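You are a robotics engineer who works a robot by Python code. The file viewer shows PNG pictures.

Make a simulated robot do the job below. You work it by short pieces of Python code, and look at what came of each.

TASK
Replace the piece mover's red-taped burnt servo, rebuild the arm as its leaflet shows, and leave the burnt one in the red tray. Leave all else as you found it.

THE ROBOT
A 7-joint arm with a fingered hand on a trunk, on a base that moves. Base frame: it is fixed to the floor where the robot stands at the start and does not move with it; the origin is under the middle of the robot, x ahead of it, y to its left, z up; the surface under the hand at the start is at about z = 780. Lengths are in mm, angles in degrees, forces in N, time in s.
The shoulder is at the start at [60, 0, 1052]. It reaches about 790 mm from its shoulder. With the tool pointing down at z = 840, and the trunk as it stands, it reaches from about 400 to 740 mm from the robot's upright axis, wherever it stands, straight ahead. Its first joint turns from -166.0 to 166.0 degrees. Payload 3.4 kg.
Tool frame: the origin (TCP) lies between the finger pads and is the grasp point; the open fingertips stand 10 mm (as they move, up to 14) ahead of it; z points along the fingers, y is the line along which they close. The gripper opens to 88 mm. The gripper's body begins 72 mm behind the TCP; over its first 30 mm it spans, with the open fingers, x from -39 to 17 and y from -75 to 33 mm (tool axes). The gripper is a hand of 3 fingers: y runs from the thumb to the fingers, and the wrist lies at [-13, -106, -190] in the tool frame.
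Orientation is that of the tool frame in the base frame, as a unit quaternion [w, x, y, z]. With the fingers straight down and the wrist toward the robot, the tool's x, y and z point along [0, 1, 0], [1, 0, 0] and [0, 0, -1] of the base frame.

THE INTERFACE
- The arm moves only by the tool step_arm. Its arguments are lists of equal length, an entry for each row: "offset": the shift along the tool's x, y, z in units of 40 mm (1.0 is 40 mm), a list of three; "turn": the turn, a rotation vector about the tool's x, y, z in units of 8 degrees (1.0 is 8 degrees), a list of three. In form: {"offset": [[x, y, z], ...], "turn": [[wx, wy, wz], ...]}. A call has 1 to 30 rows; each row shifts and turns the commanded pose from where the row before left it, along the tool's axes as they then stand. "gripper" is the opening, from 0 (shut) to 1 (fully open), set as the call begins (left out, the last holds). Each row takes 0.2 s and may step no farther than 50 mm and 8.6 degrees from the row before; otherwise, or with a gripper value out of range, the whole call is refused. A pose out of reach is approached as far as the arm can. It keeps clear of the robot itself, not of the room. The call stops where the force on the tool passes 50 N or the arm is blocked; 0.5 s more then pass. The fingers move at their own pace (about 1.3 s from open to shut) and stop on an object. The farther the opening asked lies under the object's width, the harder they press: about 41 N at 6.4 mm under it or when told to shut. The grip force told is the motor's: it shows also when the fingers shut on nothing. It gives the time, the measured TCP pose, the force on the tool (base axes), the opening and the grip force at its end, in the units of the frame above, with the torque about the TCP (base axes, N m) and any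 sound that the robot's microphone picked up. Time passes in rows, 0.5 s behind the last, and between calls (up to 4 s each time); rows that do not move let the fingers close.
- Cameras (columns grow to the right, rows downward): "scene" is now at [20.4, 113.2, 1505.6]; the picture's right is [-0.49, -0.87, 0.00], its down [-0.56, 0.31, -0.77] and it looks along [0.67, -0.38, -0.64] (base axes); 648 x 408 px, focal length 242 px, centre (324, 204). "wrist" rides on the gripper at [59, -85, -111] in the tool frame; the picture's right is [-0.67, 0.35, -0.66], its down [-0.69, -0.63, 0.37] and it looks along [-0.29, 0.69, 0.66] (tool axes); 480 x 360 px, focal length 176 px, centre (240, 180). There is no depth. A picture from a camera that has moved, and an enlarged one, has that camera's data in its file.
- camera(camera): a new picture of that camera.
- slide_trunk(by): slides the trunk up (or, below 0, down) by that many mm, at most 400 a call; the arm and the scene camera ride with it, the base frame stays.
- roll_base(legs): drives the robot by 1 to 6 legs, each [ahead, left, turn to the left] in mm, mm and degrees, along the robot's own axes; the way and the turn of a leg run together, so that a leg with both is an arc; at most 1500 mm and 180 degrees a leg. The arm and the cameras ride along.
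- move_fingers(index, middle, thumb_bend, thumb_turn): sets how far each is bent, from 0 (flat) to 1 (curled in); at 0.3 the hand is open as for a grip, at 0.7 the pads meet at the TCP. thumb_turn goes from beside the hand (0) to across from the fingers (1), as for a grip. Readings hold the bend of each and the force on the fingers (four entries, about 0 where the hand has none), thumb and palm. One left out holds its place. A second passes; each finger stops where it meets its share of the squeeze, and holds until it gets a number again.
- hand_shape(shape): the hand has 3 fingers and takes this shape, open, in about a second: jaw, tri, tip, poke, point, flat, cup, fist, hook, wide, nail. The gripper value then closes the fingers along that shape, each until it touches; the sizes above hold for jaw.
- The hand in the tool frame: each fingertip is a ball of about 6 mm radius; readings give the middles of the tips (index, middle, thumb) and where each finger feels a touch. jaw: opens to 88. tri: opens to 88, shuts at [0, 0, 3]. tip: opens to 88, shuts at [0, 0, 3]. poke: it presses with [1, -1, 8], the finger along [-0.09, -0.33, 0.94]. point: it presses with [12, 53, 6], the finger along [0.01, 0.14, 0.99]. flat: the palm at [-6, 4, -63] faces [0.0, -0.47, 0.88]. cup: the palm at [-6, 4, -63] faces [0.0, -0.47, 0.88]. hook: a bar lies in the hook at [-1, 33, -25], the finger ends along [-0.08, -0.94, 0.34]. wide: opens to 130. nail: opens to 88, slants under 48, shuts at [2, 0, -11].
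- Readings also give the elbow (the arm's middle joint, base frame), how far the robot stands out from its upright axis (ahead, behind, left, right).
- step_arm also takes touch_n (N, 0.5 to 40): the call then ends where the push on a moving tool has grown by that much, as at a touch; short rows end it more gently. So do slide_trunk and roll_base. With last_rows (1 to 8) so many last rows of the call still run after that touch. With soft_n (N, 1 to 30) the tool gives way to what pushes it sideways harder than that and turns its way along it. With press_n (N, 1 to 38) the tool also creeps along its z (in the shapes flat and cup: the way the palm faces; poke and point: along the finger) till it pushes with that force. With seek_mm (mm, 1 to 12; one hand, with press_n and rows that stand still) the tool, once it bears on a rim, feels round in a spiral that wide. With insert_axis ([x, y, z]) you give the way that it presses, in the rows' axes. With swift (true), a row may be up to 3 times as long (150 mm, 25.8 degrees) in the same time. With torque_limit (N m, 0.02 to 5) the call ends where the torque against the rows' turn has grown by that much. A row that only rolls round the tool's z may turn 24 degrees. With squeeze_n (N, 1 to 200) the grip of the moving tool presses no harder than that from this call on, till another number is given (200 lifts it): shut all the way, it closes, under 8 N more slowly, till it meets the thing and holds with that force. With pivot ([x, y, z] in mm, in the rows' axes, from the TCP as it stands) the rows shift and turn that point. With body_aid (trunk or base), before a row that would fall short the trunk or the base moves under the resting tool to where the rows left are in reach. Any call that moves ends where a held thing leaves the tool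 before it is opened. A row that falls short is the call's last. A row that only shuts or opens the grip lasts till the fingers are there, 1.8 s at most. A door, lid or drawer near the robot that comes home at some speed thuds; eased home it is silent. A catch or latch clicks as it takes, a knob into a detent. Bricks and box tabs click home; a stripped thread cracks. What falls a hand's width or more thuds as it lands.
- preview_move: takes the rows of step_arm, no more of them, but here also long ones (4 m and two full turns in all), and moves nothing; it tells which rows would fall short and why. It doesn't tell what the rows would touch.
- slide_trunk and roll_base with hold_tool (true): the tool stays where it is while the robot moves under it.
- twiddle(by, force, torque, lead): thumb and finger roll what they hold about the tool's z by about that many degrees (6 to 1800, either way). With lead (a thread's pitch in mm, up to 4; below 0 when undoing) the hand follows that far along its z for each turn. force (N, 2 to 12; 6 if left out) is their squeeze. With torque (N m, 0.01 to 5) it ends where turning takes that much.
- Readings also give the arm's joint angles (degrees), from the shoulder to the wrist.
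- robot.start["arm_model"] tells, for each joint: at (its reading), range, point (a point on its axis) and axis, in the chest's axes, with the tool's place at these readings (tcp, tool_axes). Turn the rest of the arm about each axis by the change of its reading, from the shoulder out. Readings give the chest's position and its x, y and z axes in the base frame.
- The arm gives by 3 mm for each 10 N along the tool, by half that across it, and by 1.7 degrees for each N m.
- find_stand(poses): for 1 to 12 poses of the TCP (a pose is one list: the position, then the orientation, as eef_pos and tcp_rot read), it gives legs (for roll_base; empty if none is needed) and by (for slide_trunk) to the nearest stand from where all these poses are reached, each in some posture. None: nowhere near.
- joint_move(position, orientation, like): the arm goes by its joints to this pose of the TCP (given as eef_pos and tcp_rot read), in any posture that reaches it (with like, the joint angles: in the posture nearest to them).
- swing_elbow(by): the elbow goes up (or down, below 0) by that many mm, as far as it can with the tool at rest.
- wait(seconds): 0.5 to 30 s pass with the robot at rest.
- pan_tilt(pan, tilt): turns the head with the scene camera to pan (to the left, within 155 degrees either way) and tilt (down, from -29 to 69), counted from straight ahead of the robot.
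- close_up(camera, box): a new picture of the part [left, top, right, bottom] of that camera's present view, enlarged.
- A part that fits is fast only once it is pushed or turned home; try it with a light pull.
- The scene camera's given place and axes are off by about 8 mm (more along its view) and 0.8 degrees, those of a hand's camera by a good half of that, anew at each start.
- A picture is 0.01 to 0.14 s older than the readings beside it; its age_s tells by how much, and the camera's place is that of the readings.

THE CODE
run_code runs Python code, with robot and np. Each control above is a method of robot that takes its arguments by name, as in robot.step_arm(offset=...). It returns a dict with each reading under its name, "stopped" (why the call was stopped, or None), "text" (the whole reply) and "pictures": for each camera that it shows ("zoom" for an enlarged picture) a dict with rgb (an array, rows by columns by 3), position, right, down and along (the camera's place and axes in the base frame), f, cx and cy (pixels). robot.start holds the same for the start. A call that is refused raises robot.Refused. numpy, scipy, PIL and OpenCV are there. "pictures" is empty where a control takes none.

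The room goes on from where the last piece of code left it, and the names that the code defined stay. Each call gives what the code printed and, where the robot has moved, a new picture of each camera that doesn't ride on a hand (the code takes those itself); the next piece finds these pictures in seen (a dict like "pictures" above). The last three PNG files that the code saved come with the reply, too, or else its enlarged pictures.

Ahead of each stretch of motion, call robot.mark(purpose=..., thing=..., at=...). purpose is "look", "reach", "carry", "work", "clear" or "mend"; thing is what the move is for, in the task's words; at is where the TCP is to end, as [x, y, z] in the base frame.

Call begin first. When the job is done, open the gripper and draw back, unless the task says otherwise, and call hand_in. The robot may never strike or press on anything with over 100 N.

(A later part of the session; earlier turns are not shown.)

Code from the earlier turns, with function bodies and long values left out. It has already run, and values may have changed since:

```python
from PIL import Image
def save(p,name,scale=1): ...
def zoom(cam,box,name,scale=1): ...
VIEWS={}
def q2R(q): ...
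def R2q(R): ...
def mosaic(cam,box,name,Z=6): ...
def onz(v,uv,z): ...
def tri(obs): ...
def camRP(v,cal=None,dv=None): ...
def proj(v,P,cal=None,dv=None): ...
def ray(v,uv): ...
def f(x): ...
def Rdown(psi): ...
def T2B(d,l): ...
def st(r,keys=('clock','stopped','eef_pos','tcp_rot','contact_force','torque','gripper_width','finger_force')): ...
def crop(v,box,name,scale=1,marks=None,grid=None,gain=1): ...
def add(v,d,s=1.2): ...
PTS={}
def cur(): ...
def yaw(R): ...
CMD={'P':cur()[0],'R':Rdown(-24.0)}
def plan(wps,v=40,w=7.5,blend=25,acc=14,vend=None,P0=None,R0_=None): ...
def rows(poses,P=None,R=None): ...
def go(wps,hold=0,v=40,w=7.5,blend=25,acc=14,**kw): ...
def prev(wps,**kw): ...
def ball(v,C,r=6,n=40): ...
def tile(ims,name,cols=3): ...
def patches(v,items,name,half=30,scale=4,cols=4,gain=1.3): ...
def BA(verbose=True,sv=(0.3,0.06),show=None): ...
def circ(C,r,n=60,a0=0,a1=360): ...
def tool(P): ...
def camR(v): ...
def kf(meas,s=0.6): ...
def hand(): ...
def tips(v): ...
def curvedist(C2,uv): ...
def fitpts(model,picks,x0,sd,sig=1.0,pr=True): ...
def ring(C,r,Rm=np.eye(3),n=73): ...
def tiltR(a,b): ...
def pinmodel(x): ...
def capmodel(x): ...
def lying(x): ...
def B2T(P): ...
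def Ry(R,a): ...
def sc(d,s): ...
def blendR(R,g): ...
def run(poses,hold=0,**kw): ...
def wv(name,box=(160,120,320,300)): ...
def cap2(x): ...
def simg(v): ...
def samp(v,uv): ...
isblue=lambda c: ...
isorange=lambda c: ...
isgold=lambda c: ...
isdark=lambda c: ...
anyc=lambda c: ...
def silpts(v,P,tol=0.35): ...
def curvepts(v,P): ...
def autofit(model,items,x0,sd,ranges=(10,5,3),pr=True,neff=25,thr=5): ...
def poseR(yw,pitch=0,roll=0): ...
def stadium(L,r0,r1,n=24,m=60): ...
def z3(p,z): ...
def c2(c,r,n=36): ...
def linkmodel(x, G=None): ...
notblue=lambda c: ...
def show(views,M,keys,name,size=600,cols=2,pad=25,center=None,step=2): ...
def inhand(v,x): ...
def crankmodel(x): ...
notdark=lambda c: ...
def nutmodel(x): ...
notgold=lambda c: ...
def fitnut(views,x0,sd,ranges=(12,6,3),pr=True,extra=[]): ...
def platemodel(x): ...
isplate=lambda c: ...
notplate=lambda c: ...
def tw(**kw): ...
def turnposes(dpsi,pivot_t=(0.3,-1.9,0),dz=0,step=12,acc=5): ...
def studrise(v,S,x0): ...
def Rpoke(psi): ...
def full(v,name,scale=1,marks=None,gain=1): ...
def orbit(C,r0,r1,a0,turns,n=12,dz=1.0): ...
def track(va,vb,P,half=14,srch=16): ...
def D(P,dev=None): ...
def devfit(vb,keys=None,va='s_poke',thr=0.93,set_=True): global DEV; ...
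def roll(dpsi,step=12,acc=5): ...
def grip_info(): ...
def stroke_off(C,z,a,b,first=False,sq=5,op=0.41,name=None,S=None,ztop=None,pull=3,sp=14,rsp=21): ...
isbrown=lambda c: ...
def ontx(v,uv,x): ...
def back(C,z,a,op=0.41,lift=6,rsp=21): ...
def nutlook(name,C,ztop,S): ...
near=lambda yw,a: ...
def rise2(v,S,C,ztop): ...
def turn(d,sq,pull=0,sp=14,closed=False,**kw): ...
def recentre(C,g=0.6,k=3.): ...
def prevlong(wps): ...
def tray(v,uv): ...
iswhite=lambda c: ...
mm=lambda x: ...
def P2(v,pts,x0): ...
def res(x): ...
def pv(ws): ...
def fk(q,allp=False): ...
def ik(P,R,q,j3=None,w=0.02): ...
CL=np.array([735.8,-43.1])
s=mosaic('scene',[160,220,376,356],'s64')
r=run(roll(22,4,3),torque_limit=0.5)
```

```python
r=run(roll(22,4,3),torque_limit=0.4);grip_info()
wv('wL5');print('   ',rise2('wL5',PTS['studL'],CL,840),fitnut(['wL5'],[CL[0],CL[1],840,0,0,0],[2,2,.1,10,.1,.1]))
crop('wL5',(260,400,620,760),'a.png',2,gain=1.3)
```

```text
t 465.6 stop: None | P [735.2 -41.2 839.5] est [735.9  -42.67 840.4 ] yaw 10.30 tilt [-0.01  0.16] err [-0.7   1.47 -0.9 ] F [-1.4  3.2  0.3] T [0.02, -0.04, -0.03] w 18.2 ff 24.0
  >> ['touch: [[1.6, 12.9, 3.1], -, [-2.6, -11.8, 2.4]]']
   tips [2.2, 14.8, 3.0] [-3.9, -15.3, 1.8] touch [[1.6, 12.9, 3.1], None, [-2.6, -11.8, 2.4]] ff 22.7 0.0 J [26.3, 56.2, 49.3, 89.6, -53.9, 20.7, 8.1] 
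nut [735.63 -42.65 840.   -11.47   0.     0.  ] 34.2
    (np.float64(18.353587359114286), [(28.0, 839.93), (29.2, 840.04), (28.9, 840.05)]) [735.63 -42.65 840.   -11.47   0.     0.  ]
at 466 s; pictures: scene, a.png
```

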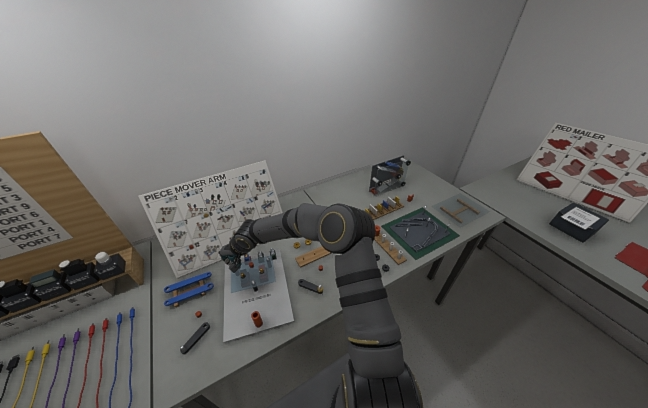

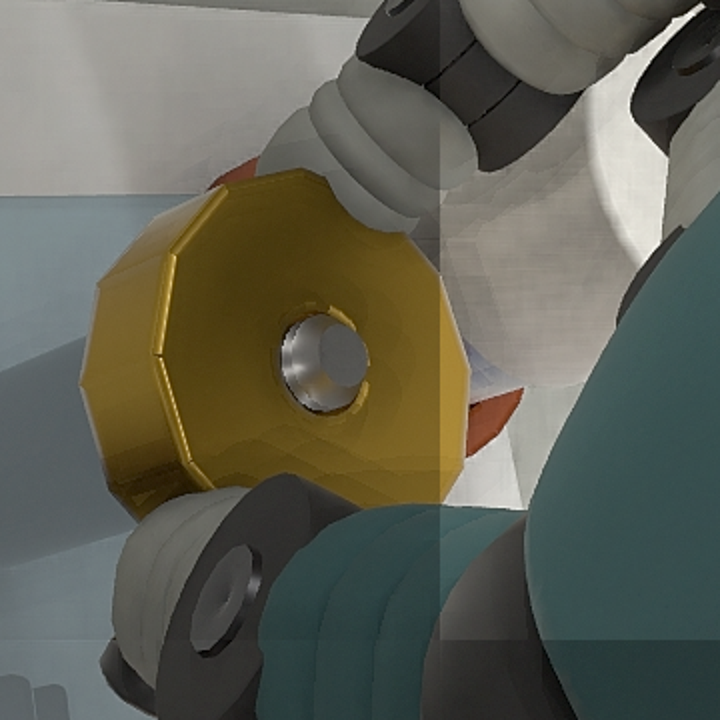

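```python
r=run(roll(67,12,5),gripper=0,squeeze_n=6);grip_info()
wv('wL6');yw,o=rise2('wL6',PTS['studL'],CL,840.2);print('   ',yw,o)
zt=840.2
for i in range(7,9):
    recentre(CL,0.5)
    back(CL,zt+0.2,-101)
    r=turn(178,3.5);zt+=0.49;assert not r['stopped']
    wv(f'wL{i}');print('   ',zt,rise2(f'wL{i}',PTS['studL'],CL,zt))
ims=[]
for i in range(6,9):
    q=proj(f'wL{i}',np.r_[CL,841]);ims.append(crop(f'wL{i}',(q[0]-130,q[1]-130,q[0]+130,q[1]+130),None,2,gain=1.3)[:516,:516])
Image.fromarray(np.hstack(ims)).save('a.png')
```

```text
t 467.7 stop: None | P [736.2 -44.3 840.2] est [735.96 -42.98 840.36] yaw 77.60 tilt [-0.22  0.14] err [ 0.3  -1.63 -0.2 ] F [-1.1 -0.1  1.5] T [0.02, 0.02, -0.03] w 18.7 ff 6.2
  >> ['touch: [[0.9, 12.7, 4.3], -, [-1.7, -12.2, 2.8]]']
   tips [-0.1, 16.5, 4.1] [-0.4, -16.0, 3.3] touch [[0.9, 12.7, 4.3], None, [-1.7, -12.2, 2.8]] ff 6.5 0.0 J [14.5, 88.2, 77.6, 34.4, -41.3, 81.3, -87.1] 
    12.60098339243016 [(25.1, 840.05), (25.1, 840.05), (4.4, 841.27)]
t 470.8 stop: None | P [736.4 -44.1 840.3] est [736.05 -43.51 840.36] yaw -101.14 tilt [ 0.09 -0.24] err [ 0.6 -1.  -0.1] F [-0.4 -0.6  1.3] T [-0.04, 0.0, 0.0] w 34.6 ff 0.0
  >> ['touch: [[2.9, 26.7, 10.3], -, -]']
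t 472.2 stop: None | P [736.1 -44.5 840.5] est [736.06 -43.8  840.4 ] yaw -101.14 tilt [-0.02 -0.23] err [ 0.05 -0.99  0.14] F [-0.09 -1.04  2.14] T [-0.07, -0.01, 0.04] w 17.8 ff 3.5
  >> ['touch: [[1.4, 14.2, 5.8], -, [0.1, -12.8, 3.2]]']
t 475.7 stop: None | P [736.8 -41.4 841.3] est [736.35 -42.85 840.76] yaw 76.90 tilt [-0.09  0.24] err [0.74 2.4  0.9 ] F [0.9 2.  0.9] T [0.01, -0.02, -0.03] w 16.3 ff 3.5
  >> ['touch: [[0.2, 12.3, 4.9], -, [1.1, -14.1, 3.6]]']
   tips [0.0, 15.1, 4.4] [-0.1, -18.3, 2.9] touch [[0.2, 12.3, 4.9], None, [1.1, -14.1, 3.6]] ff 5.1 0.0 J [15.7, 88.2, 78.5, 36.6, -42.4, 80.1, -85.7] 
    840.69 (np.float64(11.948570169678346), [(25.4, 840.48), (25.1, 840.48), (3.6, 841.77)])
t 479.0 stop: None | P [736.6 -41.4 841.2] est [736.13 -42.4  841.02] yaw -101.14 tilt [ 0.09 -0.24] err [0.8  1.7  0.31] F [-0.5 -0.2  1.7] T [-0.01, -0.02, 0.0] w 34.9 ff 0.0
  >> ['touch: [[2.7, 25.7, 9.3], -, -]']
t 480.4 stop: None | P [734.1 -42.8 840.7] est [736.13 -42.4  841.02] yaw -101.14 tilt [ 0.09 -0.24] err [-2.03 -0.4  -0.32] F [ 0.13 -1.17  2.63] T [-0.07, 0.04, 0.0] w 17.8 ff 4.2
  >> ['touch: [[1.3, 13.8, 6.8], -, [0.5, -12.9, 2.4]]']
t 484.1 stop: None | P [735.4 -42.6 840.8] est [736.13 -42.4  841.02] yaw 77.26 tilt [0.37 0.19] err [-0.73 -0.2  -0.22] F [-6.9  1.9  0.2] T [0.03, 0.01, -0.04] w 18.0 ff 3.7
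  >> ['touch: [[-0.7, 12.0, 3.9], -, [1.5, -13.3, 1.5]]']
   tips [0.3, 15.9, 4.1] [3.7, -16.3, 2.8] touch [[-0.7, 12.0, 3.9], None, [1.5, -13.3, 1.5]] ff 5.6 0.0 J [16.2, 88.0, 78.7, 37.4, -42.6, 79.9, -85.8] 
    841.1800000000001 (np.float64(18.53189932177605), [(38.0, 840.86), (38.0, 840.87), (5.4, 842.17)])
at 484 s; pictures: scene, a.png
```

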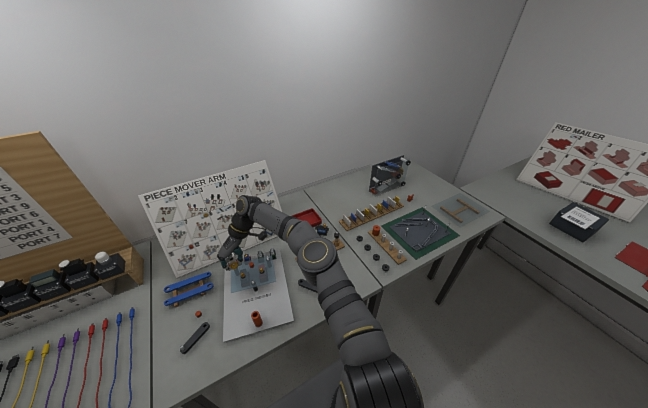

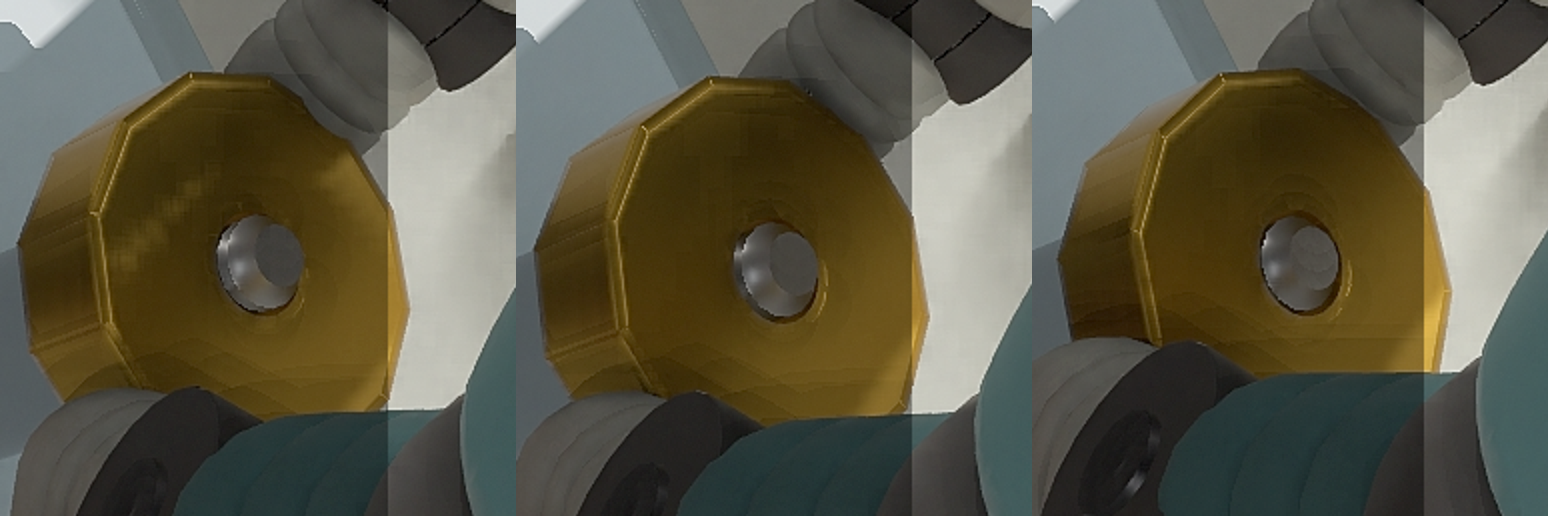

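```python
s=mosaic('scene',[160,220,376,356],'s65');devfit('s65',set_=False)
for vv in ['wL3','wL5','wL6','wL7','wL8']:
    x=fitnut([vv],[CL[0],CL[1],840.4,0,0,0],[2,2,.3,10,.1,.1],pr=False);V=VIEWS[vv];print(vv,x[:4],V['tcp'],(x[:3]-V['tcp'])@V['R'],x[:2]-V['tcp'][:2],V['state']['contact_force'])
crop(s,(330,170,730,470),'a.png',3,gain=1.3);full('wL8','b.png',gain=1.2)
```

```text
dev [-1.16 -1.44 -0.5 ] fixed off [ 0.06 -0.03  0.  ] 4 {'bFL': np.float64(0.05), 'bFR': np.float64(0.04), 'post': np.float64(0.08), 'txt': np.float64(0.06), 'txt2': np.float64(0.04)}
wL3 [736.01 -42.9  840.59  -1.03] [735.98 -42.81 840.33] [-0.05  0.08 -0.26] [ 0.04 -0.08] [-0.6, 0.0, 2.0]
wL5 [735.33 -42.63 840.27  17.53] [735.26 -41.83 839.57] [-0.79 -0.07 -0.7 ] [ 0.07 -0.8 ] [-1.4, 3.2, 0.3]
wL6 [736.07 -42.89 840.45  12.21] [736.07 -43.2  840.35] [ 0.06  0.3  -0.1 ] [0.   0.31] [-1.1, -0.1, 1.5]
wL7 [736.36 -43.27 840.59  12.68] [736.37 -42.75 840.67] [-0.11 -0.5   0.08] [-0.   -0.51] [0.9, 2.0, 0.9]
wL8 [736.93 -42.43 840.55  18.68] [735.61 -42.13 840.99] [-1.35  0.    0.45] [ 1.32 -0.3 ] [-6.9, 1.9, 0.2]
at 484 s; pictures: a.png, b.png
```

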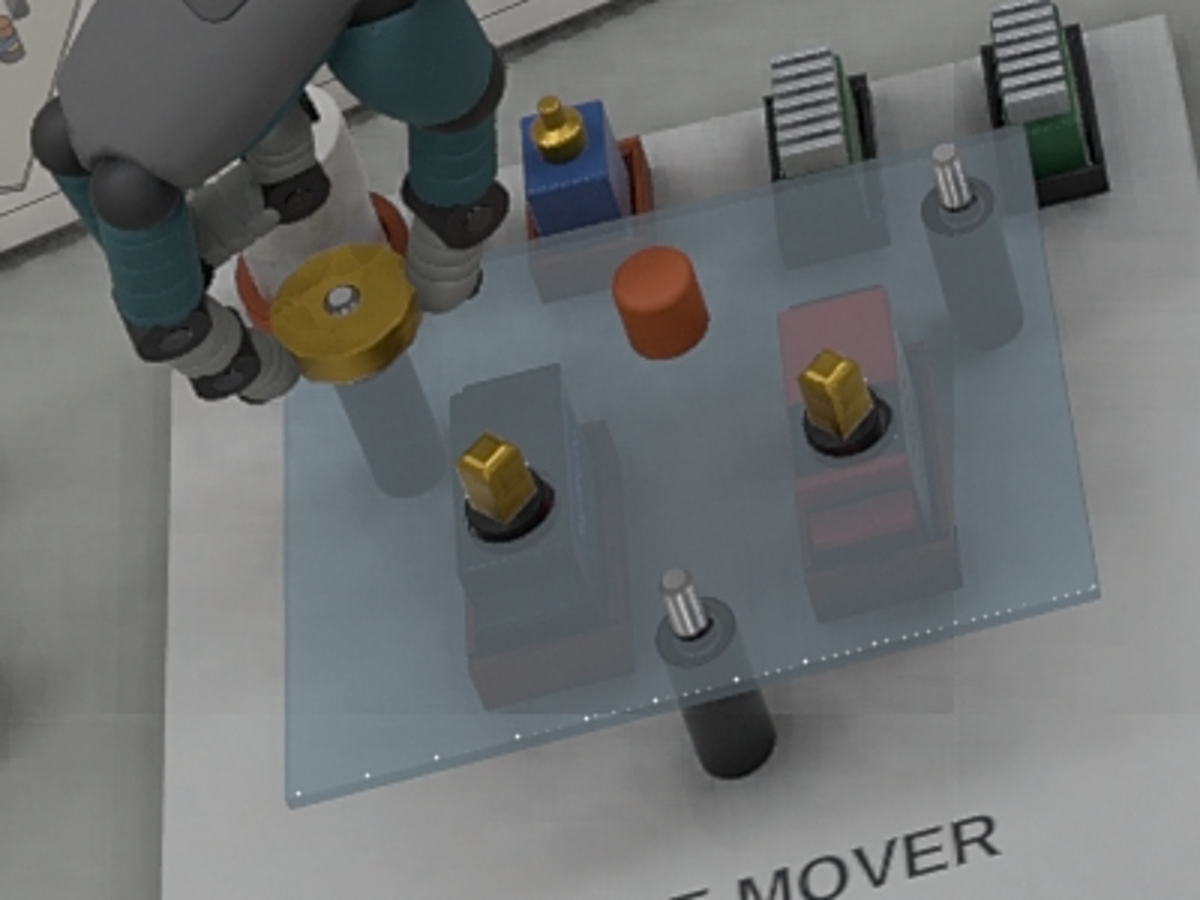

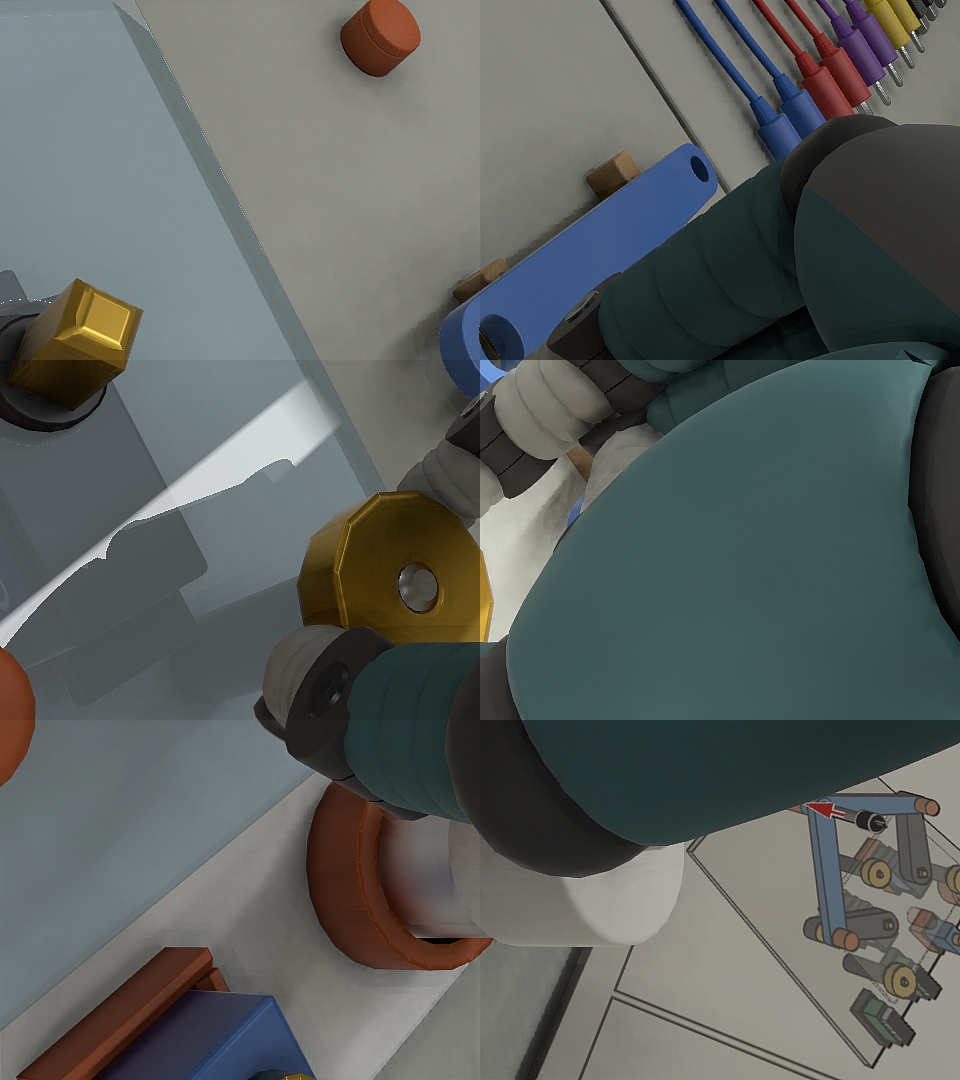

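```python
def bestrise(v,S,C,zt):
    yw,o=rise2(v,S,C,zt);b=max(o);print('    RISE',round(yw,1),o);return (b[1] if b[0]>15 else zt),yw
zt=840.87;CMD['P']=np.r_[736.2,-42.9,CMD['P'][2]];CMD['var']=0.25**2
for i in range(9,13):
    back(CL,max(841.8,zt+0.5),-101)
    r=turn(178,4);assert not r['stopped']
    wv(f'wL{i}');zt,yw=bestrise(f'wL{i}',PTS['studL'],CL,zt+0.47)
    if np.linalg.norm(r['contact_force'])>5 or not r.get('touch') or r['touch'][0][2]<0: break
    recentre(CL,0.4);CMD['var']=0.25**2
q=proj(f'wL{i}',np.r_[CL,842]);crop(f'wL{i}',(q[0]-130,q[1]-130,q[0]+130,q[1]+130),'a.png',3,gain=1.3);print(i,zt)
```

```text
t 487.4 stop: None | P [735.7 -42.7 841.1] est [735.77 -42.96 841.56] yaw -101.25 tilt [-0.01 -0.11] err [-0.1  0.4 -0.7] F [ 1.4  0.2 -0.3] T [0.01, 0.03, 0.02] w 35.8 ff 0.0
t 489.0 stop: None | P [735.7 -43.1 841. ] est [735.75 -43.   841.41] yaw -101.25 tilt [-0.01 -0.11] err [-0.07 -0.14 -0.56] F [ 0.11 -0.45  0.19] T [-0.04, 0.0, 0.0] w 20.2 ff 3.7
  >> ['touch: [[-1.2, 13.1, 4.3], -, [0.8, -11.8, 1.3]]']
t 492.6 stop: None | P [735.8 -43.5 842. ] est [735.75 -43.   841.41] yaw 77.03 tilt [ 0.56 -0.18] err [ 0.05 -0.5   0.59] F [-4.8  1.8 -1. ] T [0.04, 0.02, 0.0] w 20.2 ff 4.0
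  >> ['touch: [[-0.7, 13.5, 4.3], -, [1.7, -11.8, 2.4]]']
   tips [-0.2, 16.0, 4.1] [4.0, -15.8, 2.1] touch [[-0.7, 13.5, 4.3], None, [1.7, -11.8, 2.4]] ff 4.5 0.0 J [16.6, 88.0, 79.0, 38.3, -43.2, 79.5, -85.3] 
    RISE 12.6 [(22.6, 840.58), (51.6, 841.33), (5.3, 842.49)]
9 841.33
at 493 s; pictures: scene, a.png
```

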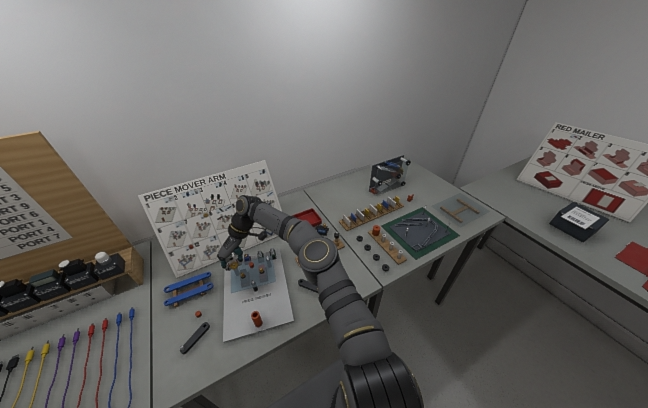

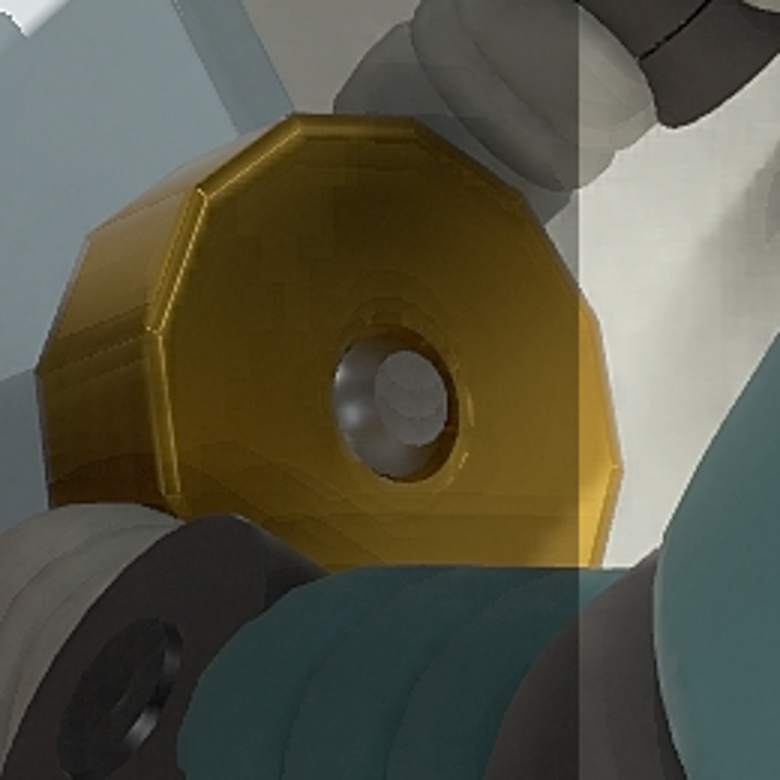

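```python
for i in range(10,14):
    back(CL,zt+0.5,-101)
    r=turn(163,3.6,sp=13);assert not r['stopped']
    wv(f'wL{i}');zt,yw=bestrise(f'wL{i}',PTS['studL'],CL,zt+0.44)
    x=fitnut([f'wL{i}'],[CL[0],CL[1],zt,0,0,0],[2,2,.2,10,.1,.1],pr=False);print('    nut-tcp',x[:2]-VIEWS[f'wL{i}']['tcp'][:2])
    if np.linalg.norm(r['contact_force'])>6 or not r.get('touch') or r['touch'][0][2]<0 or zt>843.2: break
    CMD['var']=0.25**2
q=proj(f'wL{i}',np.r_[CL,842]);crop(f'wL{i}',(q[0]-130,q[1]-130,q[0]+130,q[1]+130),'a.png',3,gain=1.3);print(i,zt)
```

```text
t 496.0 stop: None | P [735.8 -43.3 842.4] est [735.8  -43.2  842.11] yaw -101.02 tilt [0.13 0.1 ] err [ 0.   -0.2   0.57] F [-1.1 -0.1 -0.4] T [0.0, 0.01, -0.04] w 33.9 ff 0.1
t 497.5 stop: None | P [735.9 -44.  841.8] est [735.83 -43.47 842.01] yaw -100.78 tilt [0.12 0.1 ] err [ 0.1  -0.8  -0.31] F [ 0.12 -0.66  0.36] T [-0.05, -0.02, 0.0] w 19.4 ff 3.7
  >> ['touch: [[-0.9, 12.7, 4.2], -, [0.5, -13.0, 2.5]]']
t 501.0 stop: None | P [736.1 -43.8 842.3] est [735.83 -43.47 842.01] yaw 62.12 tilt [0.06 0.22] err [ 0.27 -0.33  0.29] F [2.7 0.4 0.1] T [0.0, 0.02, -0.01] w 19.4 ff 3.7
  >> ['touch: [[0.2, 13.7, 1.9], -, [0.2, -11.9, 2.5]]']
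   tips [-0.9, 16.6, 3.4] [0.4, -16.7, 2.8] touch [[0.2, 13.7, 1.9], None, [0.2, -11.9, 2.5]] ff 5.1 0.0 J [26.8, 85.7, 78.3, 56.6, -45.7, 64.8, -67.2] 
    RISE 6.3 [(10.9, 840.61), (46.8, 841.64), (7.4, 842.61)]
    nut-tcp [0.83 0.39]
t 504.3 stop: None | P [735.6 -42.  842.2] est [735.74 -42.75 842.16] yaw -101.14 tilt [-0.1   0.13] err [-0.2   1.1   0.06] F [-0.2  0.2 -0.7] T [0.03, -0.01, 0.02] w 34.7 ff 0.0
t 505.6 stop: None | P [735.6 -42.5 842.3] est [735.7  -42.68 842.19] yaw -101.14 tilt [0.01 0.11] err [-0.14  0.25  0.14] F [ 0.16 -0.75  0.03] T [-0.02, 0.03, -0.01] w 17.8 ff 3.5
  >> ['touch: [[0.5, 12.9, 3.8], -, [1.0, -13.3, 2.9]]']
t 509.8 stop: None | P [735.2 -42.5 842.4] est [735.52 -42.62 842.27] yaw 61.98 tilt [0.03 0.11] err [-0.5   0.18  0.21] F [0.1 0.2 0. ] T [0.01, 0.03, -0.05] w 21.9 ff 3.3
  >> ['touch: [[0.9, 13.5, 2.5], -, [-0.5, -12.2, 2.4]]']
   tips [0.3, 17.1, 4.0] [1.1, -16.8, 2.0] touch [[0.9, 13.5, 2.5], None, [-0.5, -12.2, 2.4]] ff 3.9 0.0 J [26.9, 86.4, 79.3, 56.7, -47.1, 65.1, -66.7] 
    RISE 29.5 [(10.2, 840.9), (54.3, 842.17), (54.7, 842.18)]
    nut-tcp [1.28 0.14]
t 513.7 stop: None | P [735.7 -44.2 843.8] est [735.77 -43.45 843.04] yaw -100.90 tilt [-0.01 -0.11] err [-0.1  -1.1   1.12] F [-0.3 -0.8 -0.3] T [-0.03, -0.03, -0.01] w 35.7 ff 0.1
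t 515.1 stop: None | P [734.4 -44.3 842.4] est [735.43 -43.66 842.88] yaw -100.90 tilt [-0.01 -0.11] err [-1.37 -0.85 -0.64] F [ 0.07 -0.75  0.15] T [0.01, -0.01, 0.01] w 21.3 ff 4.1
  >> ['touch: [[-1.1, 12.5, 3.0], -, [2.2, -12.9, 1.7]]']
t 518.7 stop: None | P [736.3 -42.9 843.1] est [735.74 -43.39 842.96] yaw 61.87 tilt [-0.08  0.14] err [0.87 0.76 0.22] F [0.7 2.  0.9] T [0.02, -0.01, -0.03] w 22.1 ff 3.6
  >> ['touch: [[0.5, 12.2, 2.9], -, [0.6, -12.9, 2.2]]']
   tips [-0.1, 14.9, 3.3] [0.1, -17.9, 1.5] touch [[0.5, 12.2, 2.9], None, [0.6, -12.9, 2.2]] ff 4.5 0.0 J [26.7, 85.8, 79.2, 56.5, -46.5, 65.3, -66.6] 
    RISE 28.3 [(67.5, 842.46), (67.8, 842.46), (6.3, 843.81)]
    nut-tcp [-0.17 -0.25]
t 521.8 stop: None | P [735.8 -43.4 843.6] est [735.8  -43.2  843.17] yaw -100.90 tilt [ 0.11 -0.01] err [ 0.   -0.3   0.64] F [0.3 0.4 0.6] T [-0.02, -0.04, 0.01] w 36.4 ff 0.1
t 523.3 stop: None | P [735.7 -44.4 842.5] est [735.78 -43.49 843.  ] yaw -100.90 tilt [ 0.11 -0.01] err [-0.1  -1.2  -0.67] F [-0.09 -0.11  0.02] T [-0.02, -0.03, 0.0] w 22.4 ff 3.3
  >> ['touch: [[0.4, 12.4, 3.3], -, [0.9, -14.8, 2.7]]']
t 526.9 stop: None | P [736.  -43.9 842.6] est [735.78 -43.49 843.  ] yaw 61.87 tilt [0.03 0.11] err [ 0.22 -0.41 -0.4 ] F [1.9 3.  1.3] T [0.0, -0.01, -0.02] w 22.5 ff 3.9
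  >> ['touch: [[0.4, 13.6, 2.3], -, [0.0, -11.7, 2.4]]']
   tips [-0.5, 16.1, 2.8] [-0.2, -16.4, 2.7] touch [[0.4, 13.6, 2.3], None, [0.0, -11.7, 2.4]] ff 4.5 0.0 J [26.9, 85.9, 79.3, 56.7, -46.8, 65.2, -66.5] 
    RISE 23.0 [(5.5, 842.08), (60.4, 842.82), (14.9, 843.73)]
    nut-tcp [-0.38 -0.11]
13 842.82
at 527 s; pictures: scene, a.png
```

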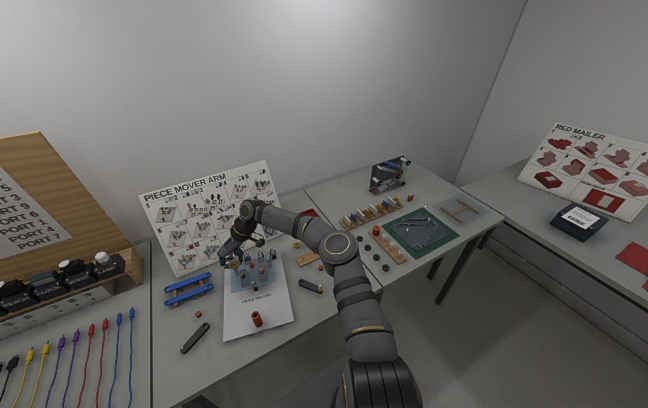

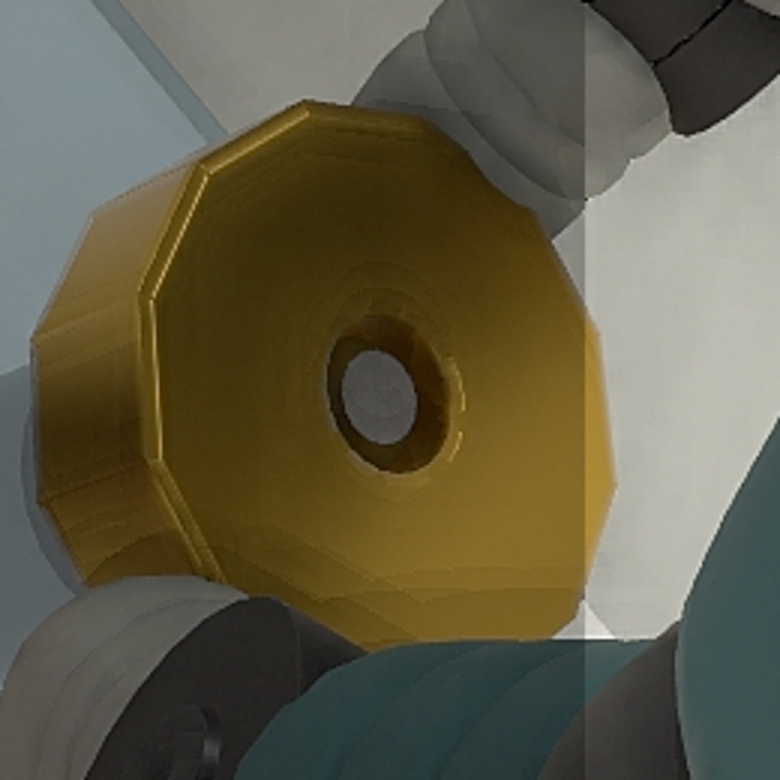

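```python
CL=np.array([736.0,-42.8])
for i in range(14,17):
    back(CL,zt+0.5,-101)
    pull=2.5 if zt>843.05 else 0
    r=turn(163,3.3,sp=12,pull=pull);assert not r['stopped']
    wv(f'wL{i}');zt,yw=bestrise(f'wL{i}',PTS['studL'],CL,zt+0.42)
    if pull or np.linalg.norm(r['contact_force'])>6 or not r.get('touch') or r['touch'][0][2]<0: break
    CMD['var']=0.25**2
q=proj(f'wL{i}',np.r_[CL,842]);crop(f'wL{i}',(q[0]-130,q[1]-130,q[0]+130,q[1]+130),'a.png',3,gain=1.3);print(i,zt)
```

```text
t 530.1 stop: None | P [735.3 -42.6 844. ] est [735.77 -42.74 843.54] yaw -100.91 tilt [ 0. -0.] err [-0.7   0.2   0.68] F [ 0.8  0.4 -1.3] T [0.01, 0.01, 0.03] w 34.6 ff 0.0
t 531.4 stop: None | P [735.6 -43.  843.6] est [735.73 -42.8  843.55] yaw -100.91 tilt [-0.01 -0.11] err [-0.17 -0.26  0.06] F [-0.25 -0.81  0.27] T [-0.01, 0.01, 0.0] w 20.3 ff 3.0
  >> ['touch: [[0.4, 12.9, 3.8], -, [1.4, -12.6, 2.9]]']
t 535.1 stop: None | P [735.6 -42.4 842.9] est [735.68 -42.66 843.32] yaw 61.87 tilt [0. 0.] err [-0.13  0.4  -0.65] F [0.3 0.8 0.6] T [0.01, -0.01, -0.03] w 19.4 ff 3.8
  >> ['touch: [[0.0, 12.1, 3.0], -, [-0.2, -13.5, 2.9]]']
   tips [0.2, 15.9, 3.0] [-0.3, -18.4, 2.9] touch [[0.0, 12.1, 3.0], None, [-0.2, -13.5, 2.9]] ff 4.8 0.0 J [26.9, 87.0, 80.7, 56.5, -48.6, 65.7, -65.9] 
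    RISE 19.2 [(3.4, 842.1), (56.7, 843.29), (28.6, 843.81)]
t 538.3 stop: None | P [736.8 -42.1 843.3] est [736.26 -42.57 843.63] yaw -100.91 tilt [ 0.22 -0.14] err [ 0.8   0.7  -0.49] F [-0.3 -0.4 -0.1] T [0.01, 0.03, -0.01] w 35.1 ff 0.0
t 539.8 stop: None | P [736.4 -44.4 842.9] est [736.29 -43.03 843.45] yaw -100.67 tilt [ 0.11 -0.01] err [ 0.14 -1.83 -0.73] F [ 0.18 -0.65  0.19] T [0.03, 0.02, 0.02] w 21.1 ff 3.3
  >> ['touch: [[-1.2, 12.9, 4.2], -, [-0.7, -12.4, 3.1]]']
t 543.9 stop: None | P [736.  -43.4 845.1] est [736.19 -43.16 845.65] yaw 61.98 tilt [0. 0.] err [-0.29 -0.37 -0.85] F [-0.6 -0.2 -1.5] T [0.01, 0.0, -0.03] w 20.7 ff 2.7
  >> ['touch: [[1.0, 12.5, 2.8], -, [0.3, -13.7, 2.2]]']
   tips [-0.4, 16.2, 3.7] [-0.6, -17.6, 2.9] touch [[1.0, 12.5, 2.8], None, [0.3, -13.7, 2.2]] ff 3.1 0.1 J [26.7, 88.3, 81.9, 56.0, -50.5, 66.0, -65.9] 
    RISE 9.5 [(38.0, 843.72), (38.1, 843.71), (37.8, 843.7)]
15 843.71
at 544 s; pictures: scene, a.png
```

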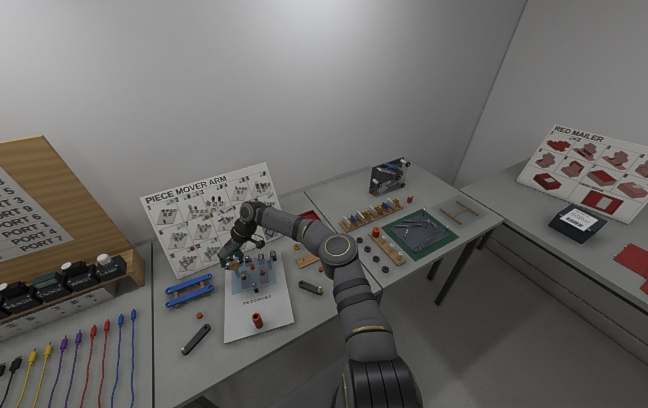

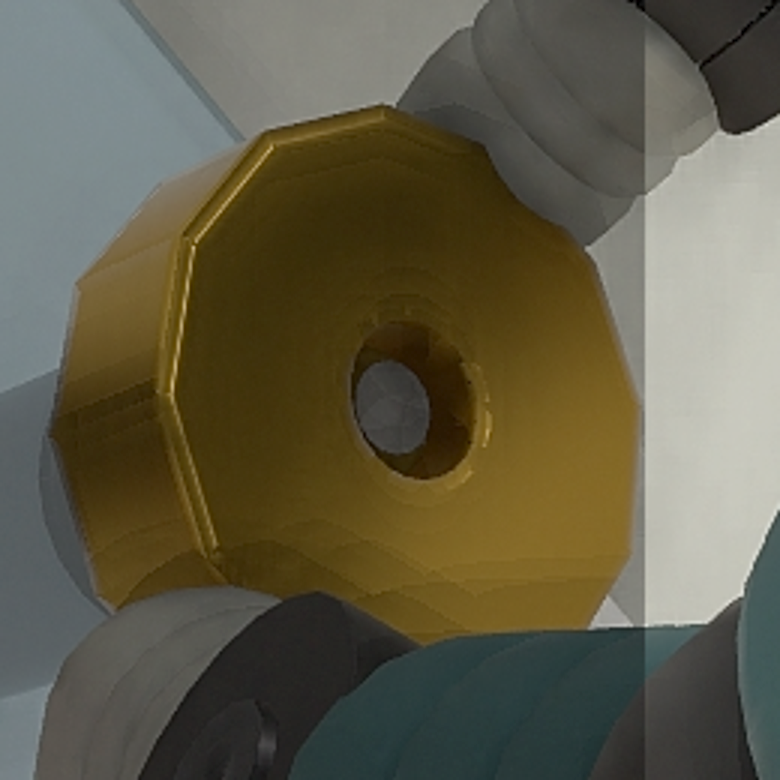

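```python
back(CL,844.2,-35)
r=turn(95,3.3,sp=11,pull=2.5);assert not r['stopped']
wv('wL16');q=proj('wL16',np.r_[CL,842]);crop('wL16',(q[0]-130,q[1]-130,q[0]+130,q[1]+130),'a.png',3,gain=1.3)
s=mosaic('scene',[130,220,346,356],'s66')
cands=[np.r_[np.array(T2B(620,460))[:2],780],np.array([745,70,780.]),np.array([750,165,780.]),np.array([640,125,780.])]
full(s,'b.png',marks=[proj('s66',c+z3(c2([0,0],13,16),0)) for c in cands]);print(cands)
```

```text
t 546.4 stop: None | P [735.4 -42.9 844.9] est [735.84 -42.83 844.39] yaw -34.72 tilt [0.1  0.05] err [-0.6 -0.1  0.7] F [ 1.1 -1.5 -0.6] T [-0.01, -0.02, 0.01] w 35.4 ff 0.1
t 547.9 stop: None | P [736.9 -43.2 844.7] est [736.07 -42.91 844.46] yaw -34.82 tilt [-0.05 -0.15] err [ 1.06 -0.37  0.31] F [ 1.23 -0.35 -0.03] T [-0.03, -0.05, 0.01] w 18.4 ff 3.5
  >> ['touch: [[-0.5, 11.9, 3.7], -, [-1.5, -13.0, 2.9]]']
t 550.8 stop: None | P [736.  -42.4 846.5] est [736.07 -42.91 846.96] yaw 60.09 tilt [-0.13  0.39] err [-0.07  0.51 -0.46] F [-1.6  1.8 -1. ] T [0.02, 0.02, -0.02] w 20.0 ff 3.5
  >> ['touch: [[-1.0, 12.0, 2.9], -, [-1.9, -13.9, 2.2]]']
   tips [-1.0, 14.6, 4.1] [-0.5, -18.7, 1.9] touch [[-1.0, 12.0, 2.9], None, [-1.9, -13.9, 2.2]] ff 4.7 0.1 J [27.6, 86.8, 79.8, 58.0, -48.3, 63.7, -64.3] 
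[array([753.2 , 169.37, 780.  ]), array([745.,  70., 780.]), array([750., 165., 780.]), array([640., 125., 780.])]
at 551 s; pictures: scene, a.png, b.png
```

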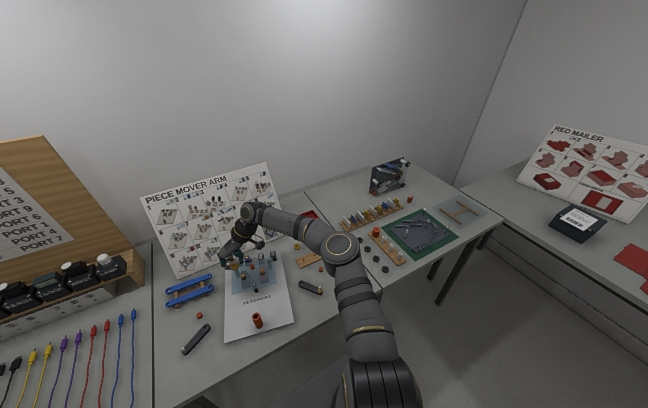

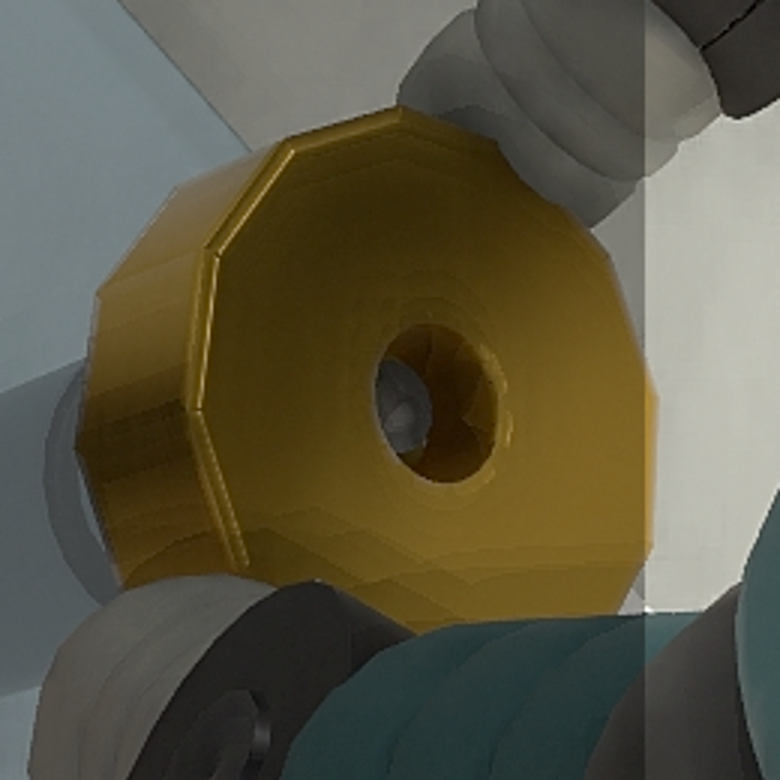

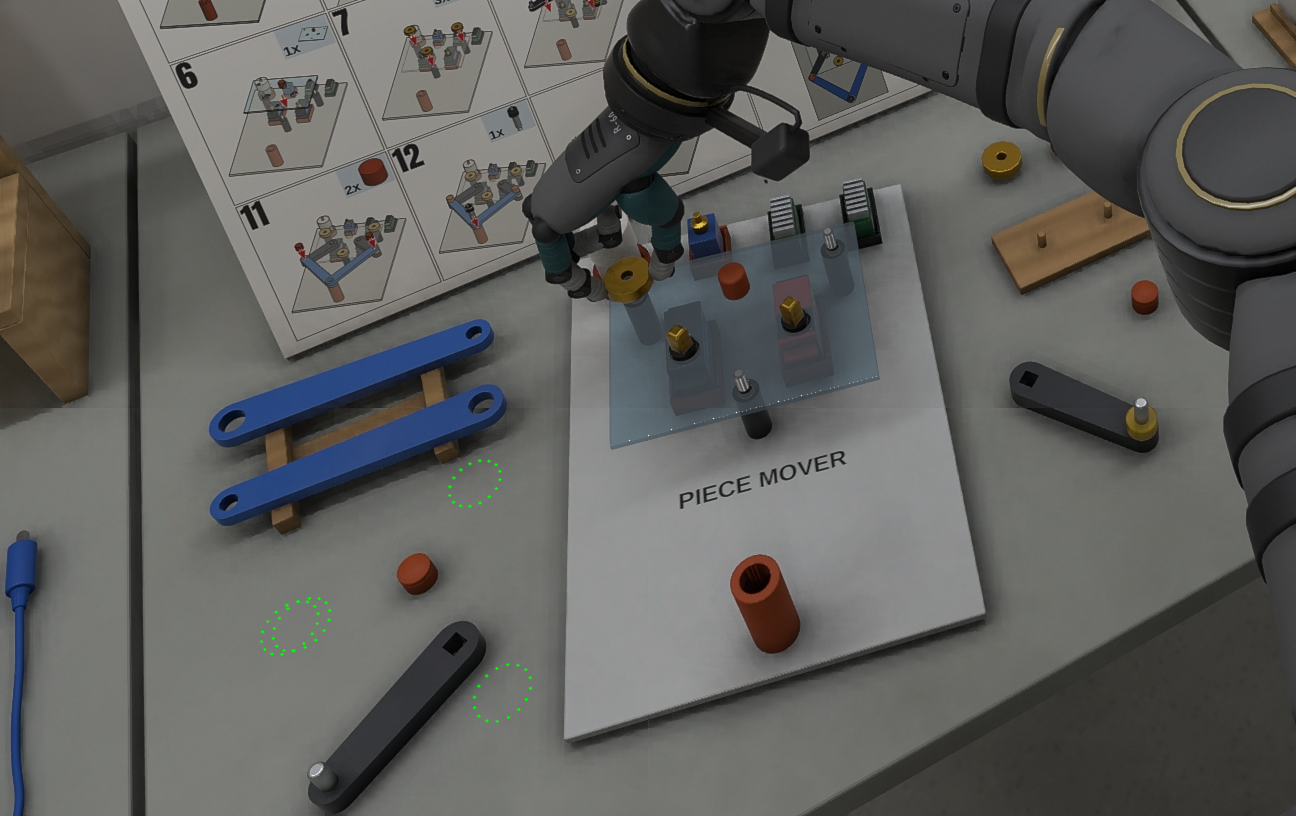

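```python
PN=np.array([750.,167])
robot.mark(purpose='carry',thing='left rear thumb nut',at=[750,167,791.3])
P0=CMD['P'].copy()
r=run([(P0+[-.5,.6,q],CMD['R']) for q in (1,3,6,9,12,15)],touch_n=3);grip_info();assert not r['stopped'] and r.get('touch')
wv('w67');x=fitnut(['w67'],np.r_[CMD['P']+CMD['R']@[0,-1.6,0.6],0,0,0],[2,2,.7,10,6,6]);print((x[:3]-CMD['P'])@CMD['R'])
crop('w67',(160,400,620,860),'a.png',2,gain=1.3)
assert abs(x[4])<10 and abs(x[5])<10
P0=CMD['P'].copy()
r=go([(P0+[0,15,6],None),(np.r_[748,125,852],Rdown(22)),(np.r_[PN,825],Rdown(12)),(np.r_[PN,803],Rdown(12))],v=36,w=7.5,acc=8,blend=[8,40,12])
grip_info();assert r.get('touch')
v=wv('w68');full('w68','b.png',gain=1.3)
x=fitnut(['w68'],np.r_[CMD['P']+CMD['R']@[0,-1.6,0.6],0,0,0],[2,2,.5,10,5,5]);print((x[:3]-CMD['P'])@CMD['R'])
```

```text
t 552.8 stop: None | P [735.4 -42.  861.8] est [735.53 -42.23 861.92] yaw 59.87 tilt [-0.19  0.17] err [-0.17  0.31 -0.16] F [ 0.   0.4 -0.4] T [0.0, 0.02, 0.01] w 21.2 ff 3.4
  >> ['touch: [[-1.0, 10.8, 4.4], -, [-1.5, -15.0, 1.7]]']
   tips [-1.0, 14.6, 4.1] [-0.5, -18.7, 1.9] touch [[-1.0, 10.8, 4.4], None, [-1.5, -15.0, 1.7]] ff 2.9 0.0 J [28.0, 84.7, 80.8, 58.8, -48.1, 65.0, -62.7] 
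nut [736.39 -45.09 861.46  12.11   1.74   1.88] 44.2
[-2.   -2.21  0.51]
t 555.5 stop: None | P [750.9 167.5 802.9] est [750.63 167.35 802.93] yaw 11.86 tilt [-0.09  0.07] err [ 0.9  0.5 -0.1] F [-0.4 -0.7 -0.9] T [0.04, -0.02, -0.02] w 20.8 ff 3.0
  >> ['touch: [[-0.7, 11.6, 4.3], -, [-0.4, -14.1, 2.6]]']
   tips [-1.0, 14.6, 4.1] [1.0, -19.5, 2.5] touch [[-0.7, 11.6, 4.3], None, [-0.4, -14.1, 2.6]] ff 3.3 0.1 J [-10.8, 56.6, 33.5, 85.7, -80.0, 19.0, 58.5] 
nut [749.22 164.77 802.13  22.87   3.42   2.14] 33.8
[-1.95 -1.66  0.62]
at 556 s; pictures: scene, a.png, b.png
```

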